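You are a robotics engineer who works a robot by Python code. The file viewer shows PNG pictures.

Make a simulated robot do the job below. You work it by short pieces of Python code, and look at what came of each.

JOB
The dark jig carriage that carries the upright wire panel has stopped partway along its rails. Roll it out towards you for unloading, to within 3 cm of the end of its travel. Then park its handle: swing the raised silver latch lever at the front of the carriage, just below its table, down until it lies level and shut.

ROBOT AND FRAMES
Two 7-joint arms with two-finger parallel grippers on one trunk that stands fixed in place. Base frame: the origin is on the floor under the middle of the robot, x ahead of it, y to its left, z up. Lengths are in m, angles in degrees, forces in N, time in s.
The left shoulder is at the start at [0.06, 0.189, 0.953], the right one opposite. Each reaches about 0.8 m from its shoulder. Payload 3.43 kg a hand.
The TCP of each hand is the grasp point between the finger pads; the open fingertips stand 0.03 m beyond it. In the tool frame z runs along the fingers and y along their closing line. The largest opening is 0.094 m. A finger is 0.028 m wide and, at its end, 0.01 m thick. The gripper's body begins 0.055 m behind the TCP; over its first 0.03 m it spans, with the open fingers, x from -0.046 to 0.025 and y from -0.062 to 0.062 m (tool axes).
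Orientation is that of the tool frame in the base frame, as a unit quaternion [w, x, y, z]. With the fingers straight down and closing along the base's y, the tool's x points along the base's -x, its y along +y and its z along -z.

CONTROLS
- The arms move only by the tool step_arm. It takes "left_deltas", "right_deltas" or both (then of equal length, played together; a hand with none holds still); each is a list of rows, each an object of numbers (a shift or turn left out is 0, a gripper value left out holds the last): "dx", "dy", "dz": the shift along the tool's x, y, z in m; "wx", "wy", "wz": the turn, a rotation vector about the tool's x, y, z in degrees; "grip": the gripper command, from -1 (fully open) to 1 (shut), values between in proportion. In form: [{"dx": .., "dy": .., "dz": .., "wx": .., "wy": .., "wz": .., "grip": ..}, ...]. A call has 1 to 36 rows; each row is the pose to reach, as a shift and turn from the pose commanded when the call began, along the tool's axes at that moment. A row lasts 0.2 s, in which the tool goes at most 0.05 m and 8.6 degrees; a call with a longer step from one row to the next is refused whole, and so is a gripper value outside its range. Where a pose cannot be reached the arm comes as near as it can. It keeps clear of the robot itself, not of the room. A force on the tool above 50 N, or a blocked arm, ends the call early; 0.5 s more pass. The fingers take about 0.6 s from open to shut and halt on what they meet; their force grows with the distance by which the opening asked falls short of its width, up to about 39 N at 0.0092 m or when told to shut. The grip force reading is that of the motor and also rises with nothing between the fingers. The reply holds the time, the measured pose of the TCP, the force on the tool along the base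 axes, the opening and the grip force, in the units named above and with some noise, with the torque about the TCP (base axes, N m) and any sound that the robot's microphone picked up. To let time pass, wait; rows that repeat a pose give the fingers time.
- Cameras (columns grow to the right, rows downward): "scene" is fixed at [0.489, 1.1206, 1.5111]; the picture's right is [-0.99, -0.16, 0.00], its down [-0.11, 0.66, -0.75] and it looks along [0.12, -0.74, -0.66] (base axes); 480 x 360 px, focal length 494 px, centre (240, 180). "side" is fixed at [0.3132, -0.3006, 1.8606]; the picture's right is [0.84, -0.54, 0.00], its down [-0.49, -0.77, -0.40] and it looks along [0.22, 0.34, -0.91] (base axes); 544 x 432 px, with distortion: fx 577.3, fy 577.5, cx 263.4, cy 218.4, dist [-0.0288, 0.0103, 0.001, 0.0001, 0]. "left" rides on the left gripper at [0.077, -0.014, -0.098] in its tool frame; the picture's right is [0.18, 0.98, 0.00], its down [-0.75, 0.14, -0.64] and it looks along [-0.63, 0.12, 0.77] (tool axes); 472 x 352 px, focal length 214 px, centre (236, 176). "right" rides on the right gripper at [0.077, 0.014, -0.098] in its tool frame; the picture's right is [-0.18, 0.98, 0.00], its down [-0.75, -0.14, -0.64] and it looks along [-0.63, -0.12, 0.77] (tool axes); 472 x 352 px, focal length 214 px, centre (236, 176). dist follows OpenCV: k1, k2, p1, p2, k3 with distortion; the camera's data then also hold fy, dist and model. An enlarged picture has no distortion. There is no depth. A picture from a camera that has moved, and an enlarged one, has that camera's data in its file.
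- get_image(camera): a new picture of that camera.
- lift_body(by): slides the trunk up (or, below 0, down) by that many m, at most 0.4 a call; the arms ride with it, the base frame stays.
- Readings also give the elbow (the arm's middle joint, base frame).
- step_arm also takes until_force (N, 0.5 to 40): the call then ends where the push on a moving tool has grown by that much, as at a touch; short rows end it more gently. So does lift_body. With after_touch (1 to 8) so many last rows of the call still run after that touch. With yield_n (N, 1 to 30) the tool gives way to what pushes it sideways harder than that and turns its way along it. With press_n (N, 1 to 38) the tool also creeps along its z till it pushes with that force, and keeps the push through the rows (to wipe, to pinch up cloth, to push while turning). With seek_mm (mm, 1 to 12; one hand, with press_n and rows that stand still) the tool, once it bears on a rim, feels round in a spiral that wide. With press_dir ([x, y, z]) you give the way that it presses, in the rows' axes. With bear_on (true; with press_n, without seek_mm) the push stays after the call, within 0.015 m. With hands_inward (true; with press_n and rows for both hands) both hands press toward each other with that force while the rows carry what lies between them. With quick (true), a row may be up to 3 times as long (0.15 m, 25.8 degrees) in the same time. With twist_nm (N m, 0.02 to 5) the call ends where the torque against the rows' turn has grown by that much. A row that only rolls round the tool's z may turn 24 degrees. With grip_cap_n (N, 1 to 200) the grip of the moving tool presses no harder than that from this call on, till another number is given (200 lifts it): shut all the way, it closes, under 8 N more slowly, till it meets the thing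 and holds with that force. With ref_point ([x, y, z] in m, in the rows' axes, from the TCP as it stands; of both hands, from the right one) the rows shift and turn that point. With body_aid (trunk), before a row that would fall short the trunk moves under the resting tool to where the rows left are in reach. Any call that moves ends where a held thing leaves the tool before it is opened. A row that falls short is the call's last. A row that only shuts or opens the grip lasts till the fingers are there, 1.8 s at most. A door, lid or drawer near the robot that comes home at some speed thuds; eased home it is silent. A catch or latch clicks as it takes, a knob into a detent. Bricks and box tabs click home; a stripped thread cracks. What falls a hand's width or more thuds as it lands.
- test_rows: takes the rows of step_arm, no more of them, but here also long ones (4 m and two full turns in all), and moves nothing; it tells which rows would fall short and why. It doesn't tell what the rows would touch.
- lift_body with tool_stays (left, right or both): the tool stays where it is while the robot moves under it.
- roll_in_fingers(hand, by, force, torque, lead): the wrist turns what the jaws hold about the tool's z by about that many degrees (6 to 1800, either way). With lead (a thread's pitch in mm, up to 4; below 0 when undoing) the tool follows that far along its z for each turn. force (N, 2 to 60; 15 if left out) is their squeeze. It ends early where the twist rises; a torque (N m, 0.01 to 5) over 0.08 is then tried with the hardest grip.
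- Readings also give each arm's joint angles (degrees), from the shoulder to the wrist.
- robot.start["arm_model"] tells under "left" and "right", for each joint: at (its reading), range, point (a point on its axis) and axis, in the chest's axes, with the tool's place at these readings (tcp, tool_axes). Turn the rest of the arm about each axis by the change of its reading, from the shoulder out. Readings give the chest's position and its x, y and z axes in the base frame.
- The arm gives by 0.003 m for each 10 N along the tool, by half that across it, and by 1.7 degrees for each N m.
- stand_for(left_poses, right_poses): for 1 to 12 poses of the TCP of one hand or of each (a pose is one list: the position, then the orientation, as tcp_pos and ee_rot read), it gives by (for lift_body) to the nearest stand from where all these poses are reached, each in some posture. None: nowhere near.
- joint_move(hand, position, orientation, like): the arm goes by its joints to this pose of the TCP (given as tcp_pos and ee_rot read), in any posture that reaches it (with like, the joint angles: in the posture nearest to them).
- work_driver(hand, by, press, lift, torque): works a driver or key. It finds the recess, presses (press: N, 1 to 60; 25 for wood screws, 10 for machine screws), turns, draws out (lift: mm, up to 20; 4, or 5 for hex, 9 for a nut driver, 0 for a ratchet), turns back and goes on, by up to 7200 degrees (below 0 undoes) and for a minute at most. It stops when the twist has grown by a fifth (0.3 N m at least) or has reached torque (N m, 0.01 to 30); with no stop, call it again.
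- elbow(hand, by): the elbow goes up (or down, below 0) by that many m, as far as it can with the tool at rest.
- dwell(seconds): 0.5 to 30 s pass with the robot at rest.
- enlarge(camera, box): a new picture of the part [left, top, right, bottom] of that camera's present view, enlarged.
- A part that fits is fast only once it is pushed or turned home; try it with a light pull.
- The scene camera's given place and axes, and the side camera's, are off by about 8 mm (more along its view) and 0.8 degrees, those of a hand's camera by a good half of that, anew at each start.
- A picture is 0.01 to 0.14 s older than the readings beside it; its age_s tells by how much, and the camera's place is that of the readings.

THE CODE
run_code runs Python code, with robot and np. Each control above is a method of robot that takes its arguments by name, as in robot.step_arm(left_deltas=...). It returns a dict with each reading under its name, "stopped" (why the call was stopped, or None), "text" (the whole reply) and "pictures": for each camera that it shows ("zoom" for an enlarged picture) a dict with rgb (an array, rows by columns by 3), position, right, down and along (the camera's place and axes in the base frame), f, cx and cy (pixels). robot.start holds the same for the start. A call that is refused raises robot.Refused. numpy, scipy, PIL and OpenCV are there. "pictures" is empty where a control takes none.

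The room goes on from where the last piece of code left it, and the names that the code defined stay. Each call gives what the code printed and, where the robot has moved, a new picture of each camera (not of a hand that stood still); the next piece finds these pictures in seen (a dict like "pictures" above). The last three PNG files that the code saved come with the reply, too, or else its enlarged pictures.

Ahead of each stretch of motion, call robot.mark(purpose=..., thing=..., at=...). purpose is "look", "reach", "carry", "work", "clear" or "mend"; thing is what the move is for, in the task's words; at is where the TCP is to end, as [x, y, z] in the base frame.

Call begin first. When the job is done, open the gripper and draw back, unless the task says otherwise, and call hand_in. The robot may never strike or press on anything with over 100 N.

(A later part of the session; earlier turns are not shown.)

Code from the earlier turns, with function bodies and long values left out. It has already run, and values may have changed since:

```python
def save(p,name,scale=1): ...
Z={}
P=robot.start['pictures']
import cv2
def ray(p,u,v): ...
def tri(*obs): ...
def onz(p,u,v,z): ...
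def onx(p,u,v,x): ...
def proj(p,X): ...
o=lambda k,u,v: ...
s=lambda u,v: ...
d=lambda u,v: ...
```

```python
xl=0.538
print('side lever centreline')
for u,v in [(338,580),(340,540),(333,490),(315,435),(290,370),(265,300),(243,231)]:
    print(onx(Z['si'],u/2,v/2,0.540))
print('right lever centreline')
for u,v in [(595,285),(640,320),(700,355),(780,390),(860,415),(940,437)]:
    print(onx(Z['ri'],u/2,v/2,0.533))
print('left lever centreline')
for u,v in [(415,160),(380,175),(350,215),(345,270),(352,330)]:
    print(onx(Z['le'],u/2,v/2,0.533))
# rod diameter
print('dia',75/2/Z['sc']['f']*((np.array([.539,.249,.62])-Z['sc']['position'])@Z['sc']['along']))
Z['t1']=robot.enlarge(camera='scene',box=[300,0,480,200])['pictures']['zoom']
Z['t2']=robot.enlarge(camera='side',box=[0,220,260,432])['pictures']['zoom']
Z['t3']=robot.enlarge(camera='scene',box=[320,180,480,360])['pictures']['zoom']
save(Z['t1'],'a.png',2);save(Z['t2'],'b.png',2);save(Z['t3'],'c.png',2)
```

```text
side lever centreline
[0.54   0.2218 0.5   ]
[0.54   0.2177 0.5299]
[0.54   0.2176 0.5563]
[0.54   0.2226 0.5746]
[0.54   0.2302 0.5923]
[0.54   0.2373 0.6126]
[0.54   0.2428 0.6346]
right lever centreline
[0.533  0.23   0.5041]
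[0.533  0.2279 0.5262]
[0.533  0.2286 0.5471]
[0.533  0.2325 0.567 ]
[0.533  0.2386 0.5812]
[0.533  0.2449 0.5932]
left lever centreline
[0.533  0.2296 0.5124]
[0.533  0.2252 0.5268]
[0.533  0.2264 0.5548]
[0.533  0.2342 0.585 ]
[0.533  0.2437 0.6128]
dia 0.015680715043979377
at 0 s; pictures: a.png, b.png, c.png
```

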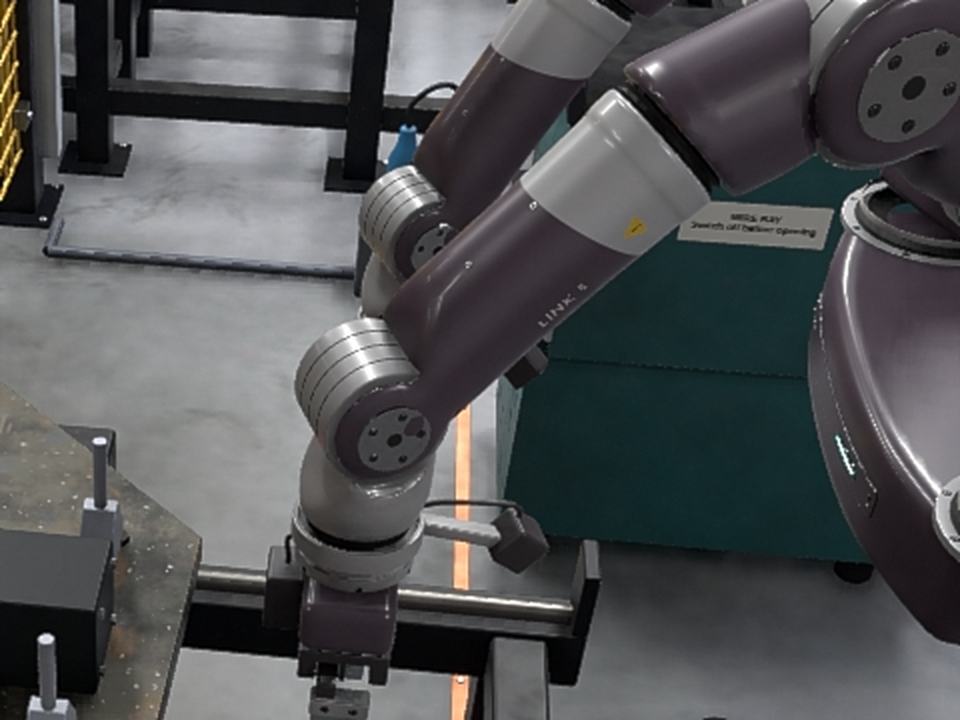

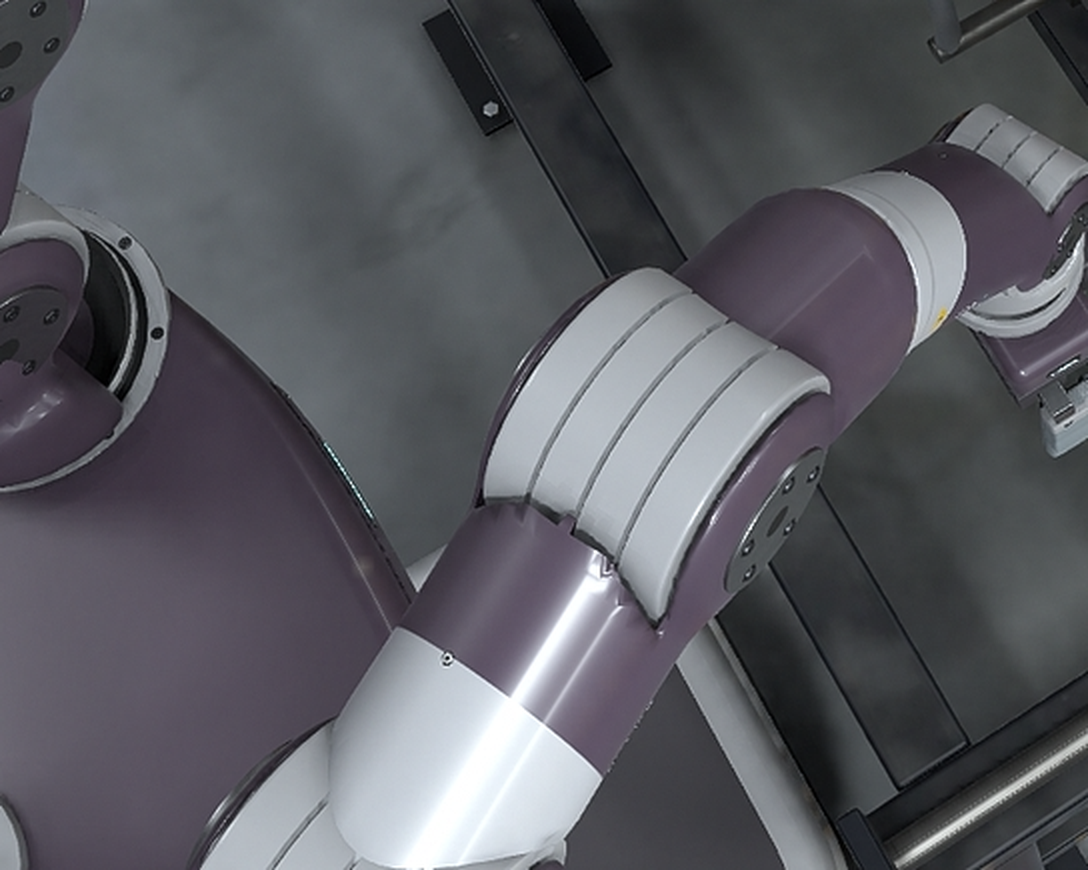

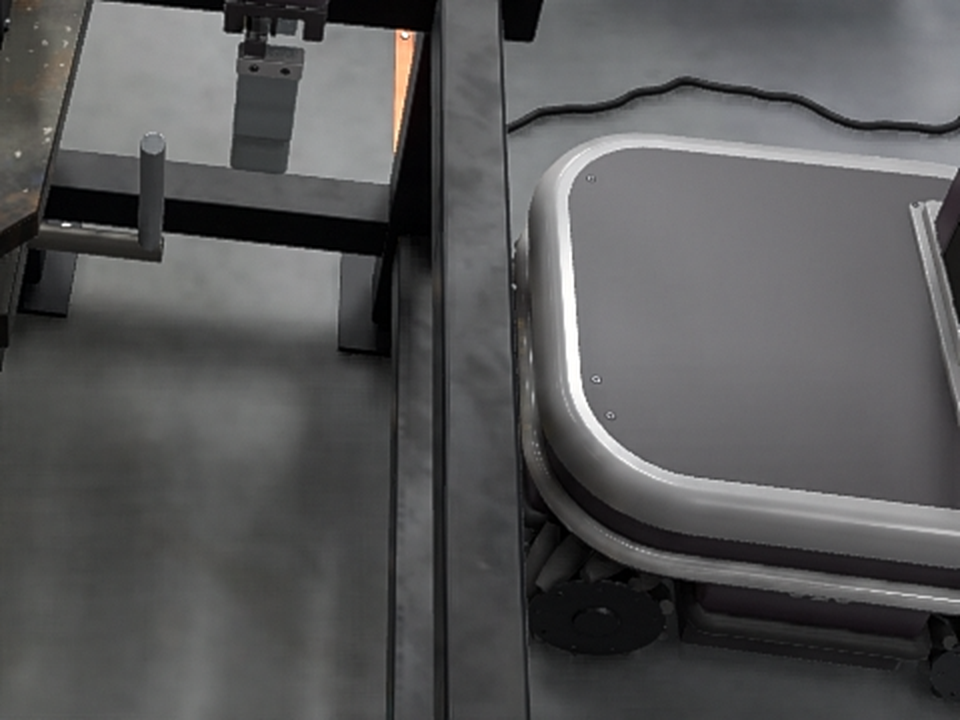

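```python
from scipy.spatial.transform import Rotation as Rot
from scipy.optimize import least_squares
def q2R(q): return Rot.from_quat([q[1],q[2],q[3],q[0]]).as_matrix()
def R2q(R):
    x,y,z,w=Rot.from_matrix(R).as_quat();return [float(w),float(x),float(y),float(z)]
def Rx(deg): return Rot.from_rotvec([np.radians(deg),0,0]).as_matrix()
SH=np.array([0.536,0.2275,0.502]); LEAN=19.
dl=np.array([0,np.sin(np.radians(LEAN)),np.cos(np.radians(LEAN))]); nl=np.array([0,-dl[2],dl[1]])
G=SH+0.092*dl+0.019*nl
def graspR(t,phi):
    t=np.radians(t);phi=np.radians(phi)
    a=np.array([np.sin(t),-np.cos(t)*np.sin(phi),-np.cos(t)*np.cos(phi)])
    c=np.cross(dl,a);c/=np.linalg.norm(c)
    if c[1]<0:c=-c
    return np.column_stack([np.cross(c,a),c,a])
def poses(t,phi,trav,sw=71):
    R=graspR(t,phi);out=[]
    for s in np.linspace(0,trav,5): out.append((G-[s,0,0],R))
    for s in np.linspace(0,sw,5)[1:]:
        Q=Rx(-s);out.append((SH+Q@(G-SH)-[trav,0,0],Q@R))
    return out
print(G)
for t in (30,45,60):
  for phi in (19,0,-20):
    res=[]
    for trav in (0.15,0.25,0.35,0.43):
        ps=[list(map(float,p))+R2q(R) for p,R in poses(t,phi,trav)]
        r=robot.stand_for(left_poses=ps)
        res.append(r.get('by',r['text']) if isinstance(r,dict) else r)
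    print(t,phi,res)
print(r)
```

```text
[0.536  0.2395 0.5952]
30 19 [-0.2, -0.1, 0.0, 0.0]
30 0 [-0.1, None, 0.1, None]
30 -20 [0.0, 0.1, None, None]
45 19 [-0.1, 0.0, 0.0, None]
45 0 [-0.1, 0.1, 0.1, None]
45 -20 [0.0, 0.1, None, None]
60 19 [-0.1, -0.1, 0.0, None]
60 0 [0.0, 0.0, None, None]
60 -20 [0.0, 0.1, None, None]
{'stopped': None, 'text': 'by: None', 'by': None, 'pictures': {}}
at 0 s; pictures: scene, side
```

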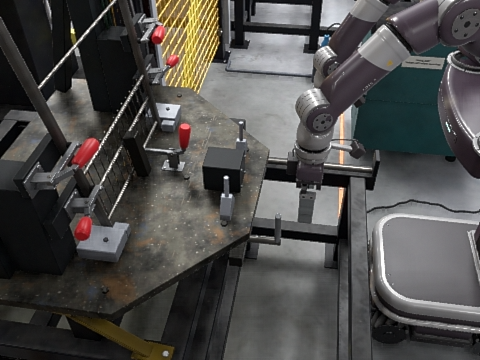

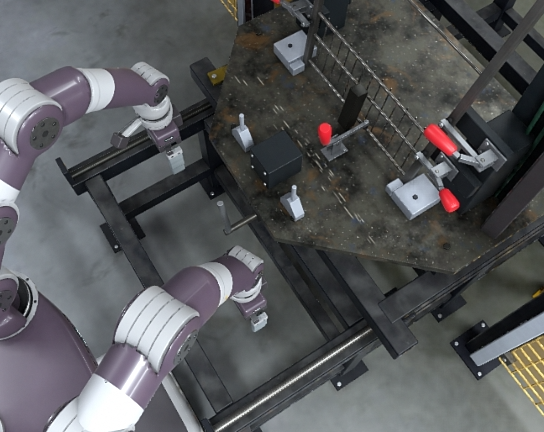

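```python
AM=robot.start['arm_model']
CH=np.array(robot.start['chest position'])
def fk(q,hand='left',lift=0.):
    m=AM[hand];R=np.eye(3);p=np.zeros(3);pts=[]
    for i in range(7):
        pt=np.array(m['point'][i]);ax=np.array(m['axis'][i]);ax=ax/np.linalg.norm(ax)
        pts.append(R@pt+p)
        Ri=Rot.from_rotvec(ax*np.radians(q[i]-m['at'][i])).as_matrix()
        p=p+R@(pt-Ri@pt);R=R@Ri
    off=CH+[0,0,lift]
    return R@np.array(m['tcp'])+p+off, R@np.array(m['tool_axes']).T, np.array(pts)+off
def ik(p,R,q0,hand='left',lift=0.):
    rng=np.array(AM[hand]['range'])
    def f(q):
        a,b,_=fk(q,hand,lift)
        return np.r_[(a-p)*1000,Rot.from_matrix(b@R.T).as_rotvec()*300,(q-q0)*0.01]
    s=least_squares(f,np.clip(q0,rng[:,0]+1.01,rng[:,1]-1.01),bounds=(rng[:,0]+1,rng[:,1]-1))
    return s.x,np.linalg.norm(s.fun[:6])
np.set_printoptions(precision=3,suppress=True,linewidth=160)
def run(t,phi,trav,lift,sw=71,q0=None):
    q=np.array([5,50,30,80,0,-10,0.]) if q0 is None else np.array(q0,float)
    print('t',t,'phi',phi,'trav',trav,'lift',lift)
    for p,R in poses(t,phi,trav,sw):
        q,e=ik(p,R,q,lift=lift);_,_,pts=fk(q,lift=lift)
        print('  ',p,np.round(q),round(e,1),'W',pts[5],'E',pts[3])
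for t,phi,trav,lift in [(45,0,.25,0.05),(45,-20,.25,0.1),(45,19,.25,0.0),(45,0,.35,0.1),(35,0,.25,0.05)]:
    run(t,phi,trav,lift)
```

```text
t 45 phi 0 trav 0.25 lift 0.05
   [0.536 0.239 0.595] [  9.  63.  39.  76.  -9. -43.  27.] 0.0 W [0.391 0.24  0.74 ] E [0.346 0.232 1.009]
   [0.474 0.239 0.595] [ 11.  58.  46.  84.  -9. -53.  24.] 0.0 W [0.329 0.24  0.74 ] E [0.335 0.24  1.013]
   [0.411 0.239 0.595] [ 14.  56.  53.  90. -11. -64.  21.] 0.0 W [0.266 0.24  0.74 ] E [0.322 0.253 1.007]
   [0.349 0.239 0.595] [ 20.  56.  60.  94. -14. -74.  16.] 0.0 W [0.204 0.24  0.74 ] E [0.304 0.275 0.991]
   [0.286 0.239 0.595] [ 32.  58.  67.  96. -22. -81.   6.] 0.0 W [0.141 0.24  0.74 ] E [0.267 0.319 0.968]
   [0.286 0.267 0.587] [ 57.  62.  57.  94. -53. -63.  15.] 0.0 W [0.141 0.312 0.725] E [0.204 0.408 0.972]
   [0.286 0.291 0.571] [ 67.  73.  43.  88. -80. -55.  43.] 0.0 W [0.141 0.376 0.689] E [0.171 0.445 0.951]
   [0.286 0.309 0.548] [  71.   87.   31.   76. -103.  -61.   73.] 0.0 W [0.141 0.425 0.635] E [0.151 0.456 0.906]
   [0.286 0.32  0.521] [  73.  106.   19.   59. -116.  -75.   99.] 0.0 W [0.141 0.457 0.568] E [0.136 0.441 0.84 ]
t 45 phi -20 trav 0.25 lift 0.1
   [0.536 0.239 0.595] [  0.  75.  38.  65.  19. -46.  21.] 0.0 W [0.391 0.19  0.731] E [0.346 0.189 1.   ]
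   [0.474 0.239 0.595] [  0.  71.  46.  73.  17. -57.  25.] 0.0 W [0.329 0.19  0.731] E [0.336 0.19  1.004]
   [0.411 0.239 0.595] [  0.  69.  53.  78.  15. -67.  28.] 0.0 W [0.266 0.19  0.731] E [0.325 0.19  0.998]
   [0.349 0.239 0.595] [  1.  69.  59.  82.  14. -78.  31.] 0.0 W [0.204 0.19  0.731] E [0.31  0.191 0.982]
   [0.286 0.239 0.595] [  1.  73.  66.  82.  13. -88.  33.] 0.0 W [0.141 0.19  0.731] E [0.291 0.192 0.959]
   [0.286 0.267 0.587] [ 42.  71.  62.  83. -28. -76.  23.] 0.0 W [0.141 0.262 0.732] E [0.239 0.35  0.97 ]
   [0.286 0.291 0.571] [ 60.  77.  51.  81. -56. -59.  38.] 0.0 W [0.141 0.33  0.711] E [0.188 0.413 0.966]
   [0.286 0.309 0.548] [ 68.  89.  36.  73. -83. -54.  69.] 0.0 W [0.141 0.389 0.669] E [0.16  0.438 0.937]
   [0.286 0.32  0.521] [  72.  106.   22.   60. -106.  -61.  101.] 0.0 W [0.141 0.432 0.612] E [0.141 0.432 0.885]
t 45 phi 19 trav 0.25 lift 0.0
   [0.536 0.239 0.595] [ 17.  58.  33.  85. -37. -45.  29.] 0.0 W [0.391 0.287 0.732] E [0.34  0.271 1.   ]
   [0.474 0.239 0.595] [ 20.  53.  40.  93. -35. -53.  21.] 0.0 W [0.329 0.287 0.732] E [0.326 0.286 1.005]
   [0.411 0.239 0.595] [ 25.  50.  47. 100. -36. -61.  13.] 0.0 W [0.266 0.287 0.732] E [0.308 0.307 1.001]
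   [0.349 0.239 0.595] [ 34.  49.  53. 105. -40. -67.   3.] 0.0 W [0.204 0.287 0.732] E [0.281 0.339 0.988]
   [0.286 0.239 0.595] [ 50.  50.  59. 107. -48. -68. -11.] 0.0 W [0.141 0.287 0.732] E [0.225 0.389 0.971]
   [0.286 0.267 0.587] [ 64.  59.  46. 102. -76. -58.  13.] 0.0 W [0.141 0.354 0.703] E [0.183 0.44  0.959]
   [0.286 0.291 0.571] [ 70.  72.  35.  92. -99. -61.  42.] 0.0 W [0.141 0.409 0.655] E [0.16  0.463 0.922]
   [0.286 0.309 0.548] [  73.   88.   26.   78. -113.  -73.   67.] 0.0 W [0.141 0.447 0.592] E [0.146 0.466 0.864]
   [0.286 0.32  0.521] [  74.  107.   16.   60. -119.  -89.   87.] 0.0 W [0.141 0.464 0.521] E [0.135 0.445 0.793]
t 45 phi 0 trav 0.35 lift 0.1
   [0.536 0.239 0.595] [  9.  74.  36.  67.  -9. -43.  27.] 0.0 W [0.391 0.24  0.74 ] E [0.346 0.232 1.009]
   [0.449 0.239 0.595] [ 12.  69.  46.  78. -10. -58.  23.] 0.0 W [0.304 0.24  0.74 ] E [0.33  0.245 1.011]
   [0.361 0.239 0.595] [ 18.  68.  56.  84. -13. -72.  17.] 0.0 W [0.216 0.24  0.74 ] E [0.307 0.269 0.996]
   [0.274 0.239 0.595] [ 37.  71.  64.  86. -25. -81.   3.] 0.0 W [0.129 0.24  0.74 ] E [0.25  0.33  0.967]
   [0.186 0.239 0.595] [110.  74.  67.  85. -63. -48. -39.] 0.0 W [0.041 0.24  0.74 ] E [-0.019  0.4    0.952]
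   [0.186 0.267 0.587] [ 99.  78.  50.  89. -77. -43.  -2.] 0.0 W [0.041 0.312 0.725] E [0.02  0.444 0.962]
   [0.186 0.291 0.571] [  96.   88.   33.   85. -105.  -43.   40.] 0.0 W [0.041 0.376 0.689] E [0.032 0.464 0.947]
   [0.186 0.309 0.548] [  95.  102.   20.   72. -127.  -56.   76.] 0.0 W [0.041 0.425 0.635] E [0.038 0.458 0.906]
   [0.186 0.32  0.521] [  94.  123.    7.   50. -138.  -77.  103.] 0.0 W [0.041 0.457 0.568] E [0.043 0.421 0.839]
t 35 phi 0 trav 0.25 lift 0.05
   [0.536 0.239 0.595] [  8.  62.  34.  77. -10. -28.  33.] 0.0 W [0.418 0.24  0.763] E [0.351 0.23  1.027]
   [0.474 0.239 0.595] [ 10.  57.  41.  86.  -9. -39.  30.] 0.0 W [0.356 0.24  0.763] E [0.34  0.237 1.035]
   [0.411 0.239 0.595] [ 12.  53.  48.  94.  -9. -50.  27.] 0.0 W [0.293 0.24  0.763] E [0.329 0.247 1.033]
   [0.349 0.239 0.595] [ 17.  52.  55.  99. -11. -60.  23.] 0.0 W [0.231 0.24  0.763] E [0.315 0.264 1.021]
   [0.286 0.239 0.595] [ 25.  53.  62. 102. -15. -70.  15.] 0.0 W [0.168 0.24  0.763] E [0.291 0.297 1.   ]
   [0.286 0.267 0.587] [ 50.  59.  51. 100. -48. -54.  24.] 0.0 W [0.168 0.319 0.747] E [0.234 0.398 1.   ]
   [0.286 0.291 0.571] [ 62.  71.  36.  93. -82. -47.  54.] 0.0 W [0.168 0.389 0.708] E [0.198 0.445 0.973]
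   [0.286 0.309 0.548] [  67.   87.   24.   80. -110.  -56.   86.] 0.0 W [0.168 0.444 0.649] E [0.174 0.459 0.921]
   [0.286 0.32  0.521] [  70.  108.   12.   60. -123.  -75.  110.] 0.0 W [0.168 0.478 0.576] E [0.155 0.443 0.846]
at 0 s; pictures: none, as the robot has not moved
```

```python
from scipy.spatial.transform import Slerp
last=robot.start
def pose(r,h): return np.array(r[h+'_tcp_pos']),q2R(r[h+'_ee_rot'])
def rows_from(p0,R0,plist,grips=None):
    out=[]
    for i,(p,R) in enumerate(plist):
        d=R0.T@(p-p0);w=np.degrees(Rot.from_matrix(R0.T@R).as_rotvec())
        r=dict(dx=float(d[0]),dy=float(d[1]),dz=float(d[2]),wx=float(w[0]),wy=float(w[1]),wz=float(w[2]))
        if grips is not None and grips[i] is not None: r['grip']=float(grips[i])
        out.append(r)
    return out
pL,RL=pose(last,'left');pR,RR=pose(last,'right')
for phi in (0,10,19):
  for trav in (0.25,0.35,0.42):
    RG=graspR(45,phi)
    pl=[(G-0.075*RG[:,2],RG)]+poses(45,phi,trav)
    r=robot.test_rows(left_deltas=rows_from(pL,RL,pl))
    print(phi,trav,r['text'])
print({k:v for k,v in r.items() if k!='pictures'})
```

```text
0 0.25 left hand would fall short: row 5, 6, 7, 9, 10 (row 5: joint 3, 5, 6 at its end (1 is at the shoulder); short by 0.012 m and 0.0 degrees; another posture of the arm reaches the last pose; with body_aid the robot looks for a place from which the rows are in reach)
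0 0.35 left hand would fall short: row 5, 6, 7, 8, 10 (row 5: joint 3, 5, 6 at its end (1 is at the shoulder); short by 0.086 m and 0.0 degrees; another posture of the arm reaches the last pose; with body_aid the robot looks for a place from which the rows are in reach)
0 0.42 left hand would fall short: row 4, 5, 6, 7, 8, 10 (row 4: joint 3, 5, 6 at its end (1 is at the shoulder); short by 0.034 m and 0.0 degrees; another posture of the arm reaches the last pose; with body_aid the robot looks for a place from which the rows are in reach)
10 0.25 left hand would fall short: row 6, 7, 8, 9, 10 (row 6: joint 3, 6 at its end (1 is at the shoulder); short by 0.059 m and 0.0 degrees; another posture of the arm reaches the last pose; with body_aid the robot looks for a place from which the rows are in reach)
10 0.35 left hand would fall short: row 5, 6, 7, 9, 10 (row 5: joint 3, 6 at its end (1 is at the shoulder); short by 0.067 m and 1.0 degrees; another posture of the arm reaches the last pose; with body_aid the robot looks for a place from which the rows are in reach)
10 0.42 left hand would fall short: row 4, 5, 6, 7, 9, 10 (row 4: joint 3, 6 at its end (1 is at the shoulder); short by 0.019 m and 0.0 degrees; another posture of the arm reaches the last pose; with body_aid the robot looks for a place from which the rows are in reach)
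19 0.25 left hand would fall short: row 6, 8, 9, 10 (row 6: joint 3, 6 at its end (1 is at the shoulder); short by 0.042 m and 1.0 degrees; another posture of the arm reaches the last pose; with body_aid the robot looks for a place from which the rows are in reach)
19 0.35 left hand would fall short: row 5, 6, 7, 9, 10 (row 5: joint 3, 6 at its end (1 is at the shoulder); short by 0.046 m and 1.0 degrees; another posture of the arm reaches the last pose; with body_aid the robot looks for a place from which the rows are in reach)
19 0.42 left hand would fall short: row 5, 6, 7, 9, 10 (row 5: joint 3, 6 at its end (1 is at the shoulder); short by 0.105 m and 1.0 degrees; another posture of the arm reaches the last pose; with body_aid the robot looks for a place from which the rows are in reach)
{'stopped': None, 'text': 'left hand would fall short: row 5, 6, 7, 9, 10 (row 5: joint 3, 6 at its end (1 is at the shoulder); short by 0.105 m and 1.0 degrees; another posture of the arm reaches the last pose; with body_aid the robot looks for a place from which the rows are in reach)', 'left hand would fall short': 'row 5, 6, 7, 9, 10 (row 5: joint 3, 6 at its end (1 is at the shoulder); short by 0.105 m and 1.0 degrees; another posture of the arm reaches the last pose; with body_aid the robot looks for a place from which the rows are in reach)'}
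at 0 s; pictures: scene, side
```

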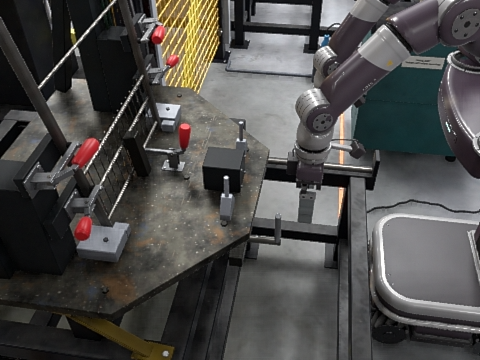

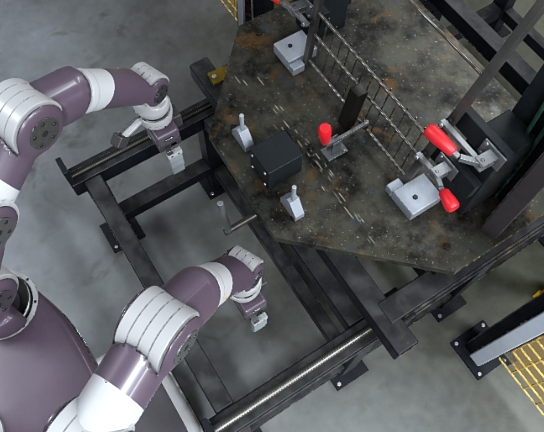

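```python
def smooth(s): return s*s*(3-2*s)
def approach(phi,t=45,back=0.075,n=12):
    RG=graspR(t,phi);pg=G-back*RG[:,2]
    q0=np.array(last['left_joint angles'])
    q1,e=ik(pg,RG,np.array([15,50,35,90,-20,-45,20.]))
    out=[];qs=[]
    for s in np.linspace(0,1,n+1)[1:]:
        u=0.5*s+0.5*smooth(s)
        q=q0+(q1-q0)*u
        uc=(q0[5]+12)/(q0[5]-q1[5])
        w=max(0,(u-uc)/(1-uc))
        q[4]=q0[4]+(q1[4]-q0[4])*w
        q[6]=q0[6]+((q1[6]+q1[4]*0.7)-q0[6])*u-0.7*q[4]
        p,R,_=fk(q);out.append((p,R));qs.append(q)
    p0,R0,_=fk(q0)
    out=[(p+(pL-p0)*(1-s),R) for (p,R),s in zip(out,np.linspace(0,1,n+1)[1:])]
    out[-1]=(pg,RG)
    return out,qs
for phi in (0,10,19):
  ap,qs=approach(phi)
  if phi==10:
      for (p,R),q in zip(ap,qs): print(p,R[:,2],np.round(q))
  for trav in (0.2,0.28,0.35,0.42):
    pl=ap+poses(45,phi,trav)
    r=robot.test_rows(left_deltas=rows_from(pL,RL,pl))
    print(phi,trav,r['text'])
```

```text
0 0.2 every row is in reach
0 0.28 left hand would fall short: row 17, 18 (row 17: the arm would meet the robot's body; short by 0.073 m and 0.0 degrees; another posture of the arm reaches the last pose; with body_aid the robot looks for a place from which the rows are in reach)
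0 0.35 left hand would fall short: row 16, 17, 18 (row 16: the arm would meet the robot's body; short by 0.053 m and 0.0 degrees; another posture of the arm reaches the last pose; with body_aid the robot looks for a place from which the rows are in reach)
0 0.42 left hand would fall short: row 16, 17, 18, 19 (row 16: the arm would meet the robot's body; short by 0.108 m and 0.0 degrees; another posture of the arm reaches the last pose; with body_aid the robot looks for a place from which the rows are in reach)
[0.478 0.352 0.789] [ 0.042  0.016 -0.999] [ 21.  32.  16.  88.   0.  42. -20.]
[0.484 0.352 0.771] [ 0.093  0.036 -0.995] [ 21.  33.  18.  89.   0.  35. -18.]
[0.49  0.351 0.75 ] [ 0.154  0.058 -0.986] [ 21.  34.  20.  90.   0.  27. -16.]
[0.495 0.349 0.729] [ 0.222  0.082 -0.972] [ 20.  35.  22.  91.   0.  18. -13.]
[0.499 0.346 0.709] [ 0.294  0.106 -0.95 ] [ 20.  36.  24.  93.   0.   9. -10.]
[0.5   0.343 0.691] [ 0.368  0.129 -0.921] [19. 37. 27. 94.  0. -1. -7.]
[0.5   0.339 0.676] [ 0.439  0.15  -0.886] [ 19.  38.  29.  96.   0. -11.  -4.]
[0.499 0.327 0.664] [ 0.514  0.134 -0.847] [ 18.  39.  31.  98.  -6. -20.   3.]
[0.497 0.309 0.655] [ 0.585  0.083 -0.806] [ 18.  40.  34.  99. -12. -29.  10.]
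[0.493 0.287 0.65 ] [ 0.642  0.013 -0.766] [ 18.  41.  35. 100. -18. -37.  16.]
[0.488 0.266 0.648] [ 0.683 -0.061 -0.728] [ 17.  42.  37. 101. -22. -43.  21.]
[0.483 0.249 0.647] [ 0.707 -0.123 -0.696] [ 17.  42.  38. 102. -26. -48.  25.]
10 0.2 every row is in reach
10 0.28 every row is in reach
10 0.35 every row is in reach
10 0.42 left hand would fall short: row 17, 18 (row 17: joint 1 at its end (1 is at the shoulder); short by 0.025 m and 0.0 degrees; another posture of the arm reaches the last pose; with body_aid the robot looks for a place from which the rows are in reach)
19 0.2 every row is in reach
19 0.28 every row is in reach
19 0.35 every row is in reach
19 0.42 left hand would fall short: row 17 (row 17: joint 1 at its end (1 is at the shoulder); short by 0.007 m and 0.0 degrees; another posture of the arm reaches the last pose; with body_aid the robot looks for a place from which the rows are in reach)
at 0 s; pictures: scene, side
```

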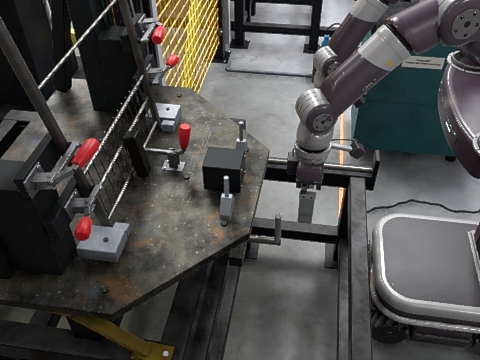

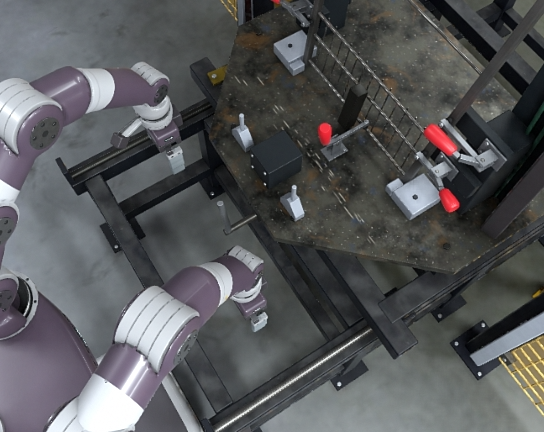

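```python
PHI=12
def approach2(phi,t=45,back=0.085,n=14):
    ap,qs=approach(phi,t,back,n)
    out=[]
    for (p,R),s in zip(ap,np.linspace(0,1,n+1)[1:]):
        # take the forward bulge out of the path, staying in the arm's plane
        xs=pL[0]+(ap[-1][0][0]-pL[0])*s
        k=(p[0]-xs)
        out.append((p-k*np.array([1,np.tan(np.radians(19)),0]),R))
    return out
ap=approach2(PHI)
lev=np.array([SH+a*dl+0.019*nl for a in np.linspace(0.04,0.122,12)])
def boxdist(P_,lo,hi): return np.linalg.norm(np.maximum(0,np.maximum(lo-P_,P_-hi)),axis=1).min()
def clear(p,R,pts,w=0.094):
    L=(pts-p)@R
    return min(boxdist(L,np.array([-.014,w/2,-.055]),np.array([.014,w/2+.015,.03])),boxdist(L,np.array([-.014,-w/2-.015,-.055]),np.array([.014,-w/2,.03])),boxdist(L,np.array([-.05,-.062,-.2]),np.array([.04,.062,-.055])))
edge=np.array([[0.585,y,z] for y in np.linspace(0.08,0.38,31) for z in (0.675,0.69)])
pp,RRp=pL,RL
for p,R in ap:
    print(p,round(clear(p,R,lev)-0.008,3),round(clear(p,R,edge),3),round(np.linalg.norm(p-pp),3),round(np.degrees(Rot.from_matrix(RRp.T@R).magnitude()),1));pp,RRp=p,R
n=len(ap)
pRend=np.array([0.37,-0.32,0.80])
rp=[(pR+(pRend-pR)*(0.4*s+0.6*smooth(s)),RR) for s in np.linspace(0,1,n+1)[1:]]
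print(robot.test_rows(left_deltas=rows_from(pL,RL,ap),right_deltas=rows_from(pR,RR,rp))['text'])
for trav in (0.2,0.3,0.36,0.40):
    print(trav,robot.test_rows(left_deltas=rows_from(pL,RL,ap+poses(45,PHI,trav)))['text'])
```

```text
[0.474 0.351 0.792] 0.143 0.119 0.012 2.3
[0.474 0.35  0.777] 0.128 0.108 0.015 2.9
[0.474 0.349 0.76 ] 0.112 0.098 0.017 3.4
[0.474 0.348 0.742] 0.096 0.088 0.018 3.9
[0.474 0.346 0.725] 0.081 0.082 0.018 4.2
[0.474 0.344 0.708] 0.067 0.078 0.017 4.4
[0.475 0.343 0.693] 0.056 0.074 0.015 4.6
[0.475 0.341 0.681] 0.047 0.072 0.013 4.6
[0.475 0.333 0.671] 0.037 0.072 0.013 4.3
[0.475 0.319 0.663] 0.026 0.073 0.016 4.9
[0.475 0.301 0.658] 0.023 0.073 0.018 5.3
[0.476 0.283 0.655] 0.027 0.073 0.019 5.4
[0.476 0.266 0.654] 0.038 0.072 0.017 5.1
[0.476 0.252 0.654] 0.05 0.072 0.014 4.2
every row is in reach
0.2 every row is in reach
0.3 every row is in reach
0.36 every row is in reach
0.4 every row is in reach
at 0 s; pictures: scene, side
```

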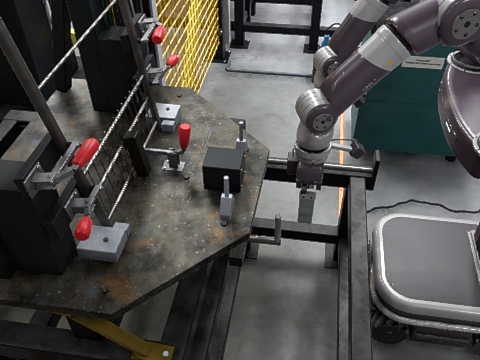

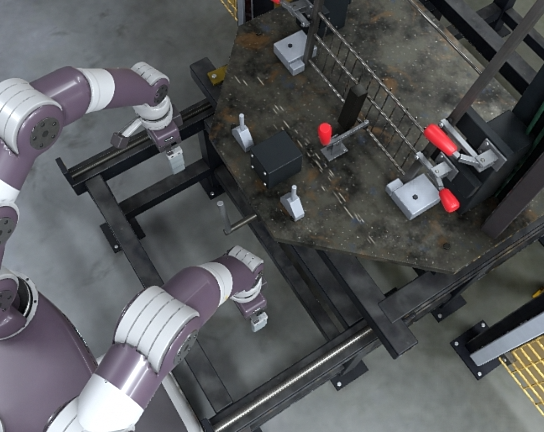

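```python
robot.mark(purpose='reach',thing='silver latch lever (handle of the jig carriage)',at=[float(x) for x in ap[-1][0]])
grips=[-1+0.6*s for s in np.linspace(0,1,n+1)[1:]]
last=robot.step_arm(left_deltas=rows_from(pL,RL,ap,grips),right_deltas=rows_from(pR,RR,rp))
print(last['text'])
```

```text
clock: 4.2
left_tcp_pos: [0.4738, 0.2518, 0.6565]
left_ee_rot: [0.369, -0.118, 0.913, -0.131]
left_wrist_force: [-0.6, 1.3, -0.4]
left_torque: [-0.01, 0.0, -0.01]
left_width: 0.066
left_finger_force: 0.1
left_joint angles: [19.5, 38.4, 41.6, 102.2, -30.7, -48.1, 25.3]
left_elbow: [0.3064, 0.2771, 1.0714]
right_tcp_pos: [0.3687, -0.3204, 0.8017]
right_ee_rot: [-0.001, -0.001, 1.0, 0.0]
right_wrist_force: [1.0, 0.4, -0.1]
right_torque: [0.0, -0.02, 0.04]
right_width: 0.094
right_finger_force: 0.0
right_joint angles: [23.3, 8.3, 31.9, 105.2, -0.1, 34.6, -23.3]
right_elbow: [0.1998, -0.2476, 1.2108]
left joints allow a turn about the tool's z of: [200.0, -150.0]
right joints allow a turn about the tool's z of: [190.0, -150.0]
trunk travel left (down, up): [-0.525, 0.465]
chest position: [0.001, -0.0002, 0.9536]
chest axes: [[1.0, 0.0, -0.0013], [0.0, 1.0, 0.0], [0.0013, 0.0, 1.0]]
at 4 s; pictures: scene, right, left, side
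```

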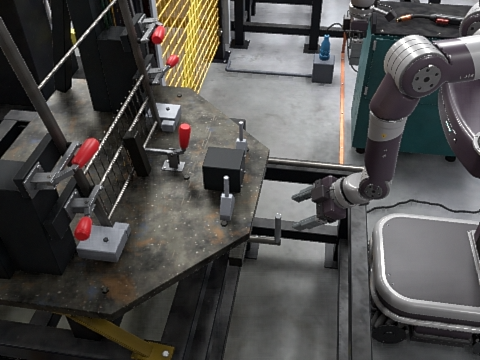

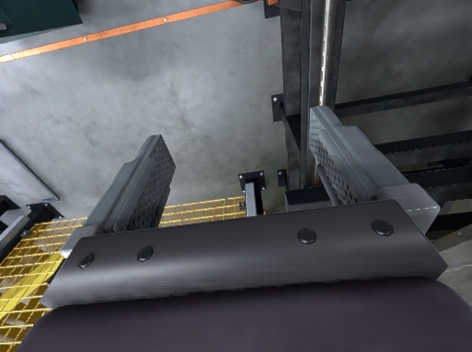

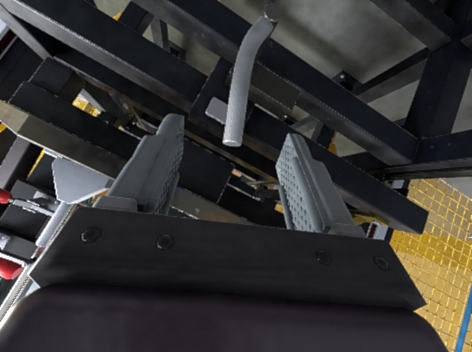

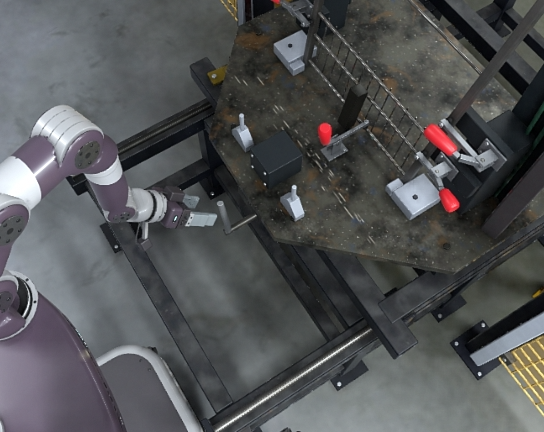

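```python
Z['le2']=robot.enlarge(camera='left',box=[150,0,350,160])['pictures']['zoom']
Z['sc2']=robot.enlarge(camera='scene',box=[255,175,355,250])['pictures']['zoom']
Z['si2']=robot.enlarge(camera='side',box=[160,170,270,250])['pictures']['zoom']
save(Z['le2'],'a.png',2);save(Z['sc2'],'b.png',2);save(Z['si2'],'c.png',2)
pc,Rc=pose(last,'left')
for k in ('le2','sc2','si2'):
    print(k,'top',2*proj(Z[k],SH+0.122*dl+0.019*nl),'shaft end',2*proj(Z[k],SH-[0.0105,0,0]))
    for sx in (-1,1):
        for sy in (-1,1):
            print('  tip',sx,sy,2*proj(Z[k],pc+Rc@np.array([sx*0.011,sy*0.033,0.03])))
```

```text
le2 top [395.584 621.775] shaft end [574.084  55.785]
  tip -1 -1 [194.585 651.565]
  tip -1 1 [591.587 712.296]
  tip 1 -1 [200.205 524.719]
  tip 1 1 [635.1   598.047]
sc2 top [224.215 383.388] shaft end [247.388 636.194]
  tip -1 -1 [354.887 235.73 ]
  tip -1 1 [358.871 467.534]
  tip 1 -1 [411.902 263.267]
  tip 1 1 [417.36  493.408]
si2 top [570.002 375.243] shaft end [612.463 660.826]
  tip -1 -1 [516.61  479.028]
  tip -1 1 [363.872 332.951]
  tip 1 -1 [479.598 558.895]
  tip 1 1 [328.723 411.315]
at 4 s; pictures: a.png, b.png, c.png
```

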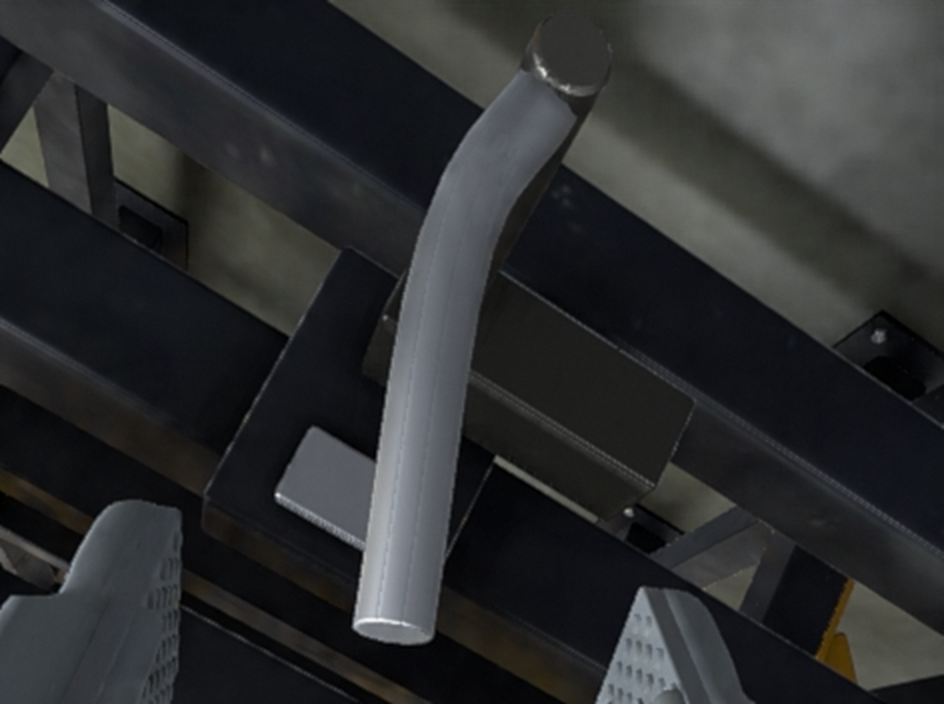

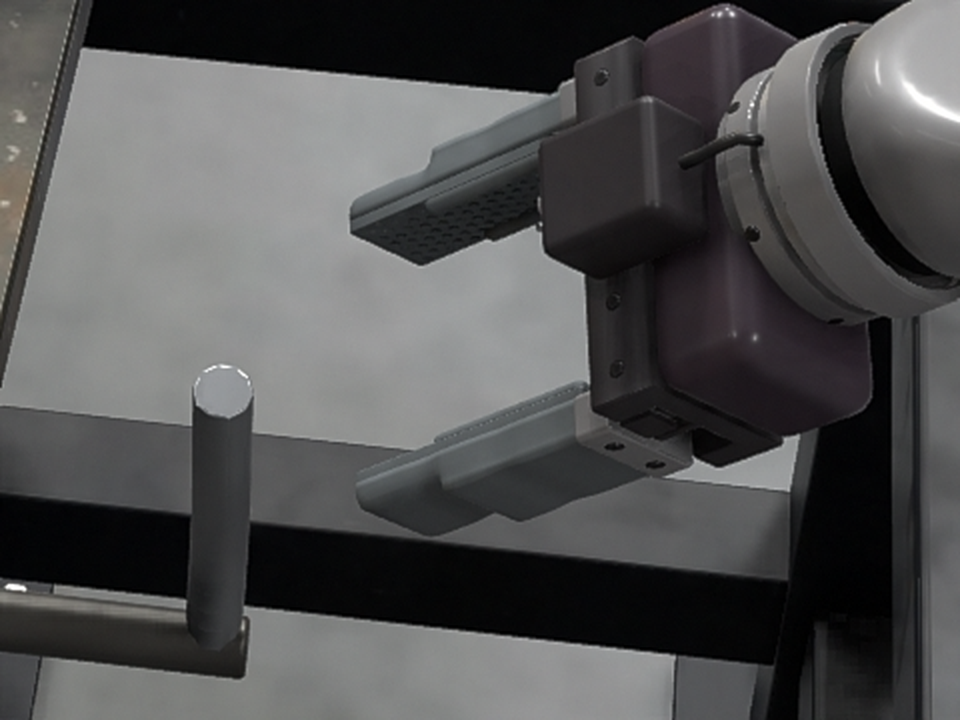

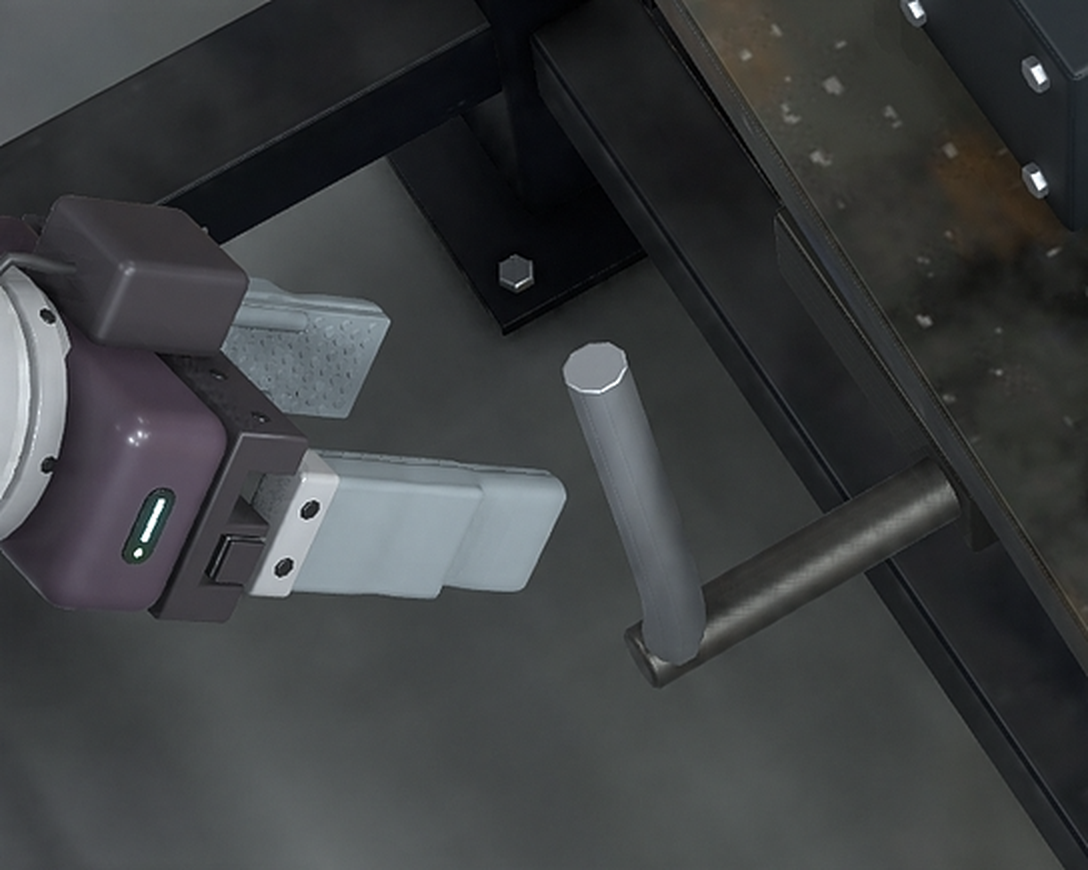

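```python
np.set_printoptions(precision=4)
tip=lambda sx,sy:pc+Rc@np.array([sx*0.0135,sy*0.033,0.03])
offs={}
offs['sc2']=np.mean([np.array([351,232])-2*proj(Z['sc2'],tip(-1,-1)),np.array([421,264])-2*proj(Z['sc2'],tip(1,-1))],0)
offs['si2']=np.mean([np.array([390,320])-2*proj(Z['si2'],tip(-1,1)),np.array([347,417])-2*proj(Z['si2'],tip(1,1))],0)
e1=np.array([181,510])-2*proj(Z['le2'],tip(1,-1));e2=np.array([640,588])-2*proj(Z['le2'],tip(1,1))
offs['le2']=(e1+e2)/2*0.8
print(offs,e1,e2)
oc=lambda k,u,v:(Z[k],(u-offs[k][0])/2,(v-offs[k][1])/2)
T,e=tri(oc('sc2',223,391),oc('si2',595,367),oc('le2',394,631));print('top',T,e)
print('top fixed',tri(oc('sc2',223,391),oc('si2',595,367)))
S,e=tri(oc('sc2',246,647),oc('si2',641,657),oc('le2',569,54));print('shaft end',S,e)
print('shaft fixed',tri(oc('sc2',246,647),oc('si2',641,657)))
for u,v in [(394,631),(408,520),(425,400),(445,290),(475,195),(545,100)]:
    print(onx(*oc('le2',u,v),T[0]))
print('block edge',onx(*oc('le2',470,372),0.617),onx(*oc('le2',655,487),0.617))
```

```text
{'sc2': array([ 2.6783, -1.4635]), 'si2': array([22.1789, -3.5804]), 'le2': array([-8.1986,  2.2751])} [-19.9165   1.3453] [-0.5801  4.3424]
top [0.5371 0.2511 0.6229] [0.0008, 0.0008, 0.0009]
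top fixed (array([0.5371, 0.2508, 0.6216]), [0.0003, 0.0003])
shaft end [0.5271 0.2281 0.4983] [0.001, 0.0003, 0.0007]
shaft fixed (array([0.5269, 0.2284, 0.4977]), [0.0006, 0.0006])
[0.5371 0.2512 0.6238]
[0.5371 0.2434 0.6018]
[0.5371 0.2351 0.5772]
[0.5371 0.2281 0.5536]
[0.5371 0.2242 0.5309]
[0.5371 0.2277 0.5018]
block edge [0.617  0.2452 0.5167] [0.617  0.3133 0.5158]
at 4 s; pictures: none, as the robot has not moved
```

```python
SH=np.array([0.537,0.228,0.499])
G=SH+0.092*dl+0.0187*nl
RG=graspR(45,PHI)
pc,Rc=pose(last,'left')
robot.mark(purpose='reach',thing='silver latch lever (handle of the jig carriage)',at=[float(x) for x in G])
ss=[0.15,0.4,0.68,0.9,1.0]
sl=Slerp([0,1],Rot.from_matrix([Rc,RG]))
pl=[(pc+(G-pc)*s,sl(s).as_matrix()) for s in ss]+[(G,RG)]*2
last=robot.step_arm(left_deltas=rows_from(pc,Rc,pl,[-0.4,-0.35,-0.25,-0.1,0.1,1,1]))
print(G);print(last['text'])
```

```text
[0.537  0.2403 0.5921]
clock: 6.3
left_tcp_pos: [0.5374, 0.2415, 0.5932]
left_ee_rot: [0.373, -0.118, 0.911, -0.129]
left_wrist_force: [0.9, 0.5, 0.0]
left_mean force: [0.48, 0.99, 0.06]
left_torque: [-0.16, -0.05, -0.11]
left_width: 0.0198
left_finger_force: 39.1
left_joint angles: [14.0, 55.5, 36.8, 83.7, -27.4, -43.0, 28.9]
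left_elbow: [0.3407, 0.261, 1.0044]
right_tcp_pos: [0.3689, -0.3199, 0.8019]
right_ee_rot: [-0.001, -0.001, 1.0, 0.0]
right_wrist_force: [-0.2, 0.5, -0.1]
right_mean force: [0.07, -0.24, 0.12]
right_torque: [0.0, 0.01, -0.02]
right_width: 0.094
right_finger_force: 0.1
right_joint angles: [23.3, 8.2, 31.9, 105.3, -0.1, 34.6, -23.2]
right_elbow: [0.1998, -0.2476, 1.2108]
left joints allow a turn about the tool's z of: [220.0, -140.0]
trunk travel left (down, up): [-0.525, 0.465]
chest position: [0.0014, -0.0001, 0.9536]
chest axes: [[1.0, 0.0, -0.0017], [0.0, 1.0, -0.0001], [0.0017, 0.0001, 1.0]]
at 6 s; pictures: scene, left, side
```

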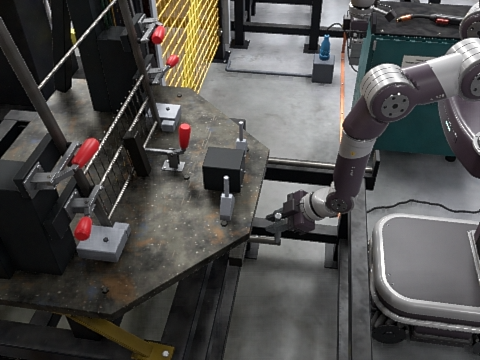

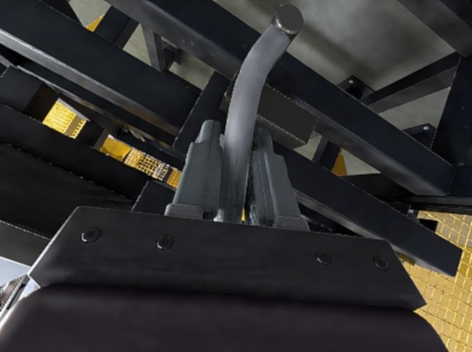

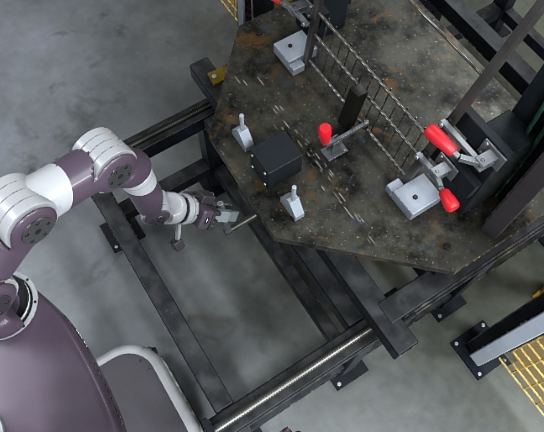

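```python
Z['g0']=robot.enlarge(camera='left',box=[150,0,350,240])['pictures']['zoom']
save(Z['g0'],'a.png',2)
pc,Rc=pose(last,'left');pGrip,RGrip=pc.copy(),Rc.copy()
robot.mark(purpose='work',thing='jig carriage, pulled out by its handle',at=[float(pc[0]-0.06),float(pc[1]),float(pc[2])])
pl=[(pc-[s,0,0],Rc) for s in np.arange(1,7)*0.01]
last=robot.step_arm(left_deltas=rows_from(pc,Rc,pl),until_force=38)
print(last['text'])
Z['g1']=robot.enlarge(camera='left',box=[150,0,350,240])['pictures']['zoom']
save(Z['g1'],'b.png',2)
```

```text
clock: 9.2
left_tcp_pos: [0.4778, 0.2417, 0.5932]
left_ee_rot: [0.373, -0.118, 0.911, -0.128]
left_wrist_force: [-0.2, 3.1, 0.9]
left_torque: [0.15, -0.03, -0.05]
left_width: 0.0198
left_finger_force: 39.4
left_joint angles: [16.8, 50.6, 43.8, 91.8, -26.0, -52.1, 22.5]
left_elbow: [0.3269, 0.2707, 1.0074]
right_tcp_pos: [0.3675, -0.3211, 0.8021]
right_ee_rot: [0.0, -0.001, 1.0, -0.001]
right_wrist_force: [0.8, 0.6, 0.3]
right_torque: [0.01, 0.01, 0.0]
right_width: 0.094
right_finger_force: 0.1
right_joint angles: [23.3, 8.1, 31.9, 105.4, 0.0, 34.6, -23.2]
right_elbow: [0.198, -0.2456, 1.211]
left joints allow a turn about the tool's z of: [200.0, -150.0]
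trunk travel left (down, up): [-0.525, 0.465]
chest position: [0.0007, 0.0002, 0.9537]
chest axes: [[1.0, 0.0005, -0.0013], [-0.0005, 1.0, -0.0004], [0.0013, 0.0004, 1.0]]
at 9 s; pictures: scene, left, side, a.png, b.png
```

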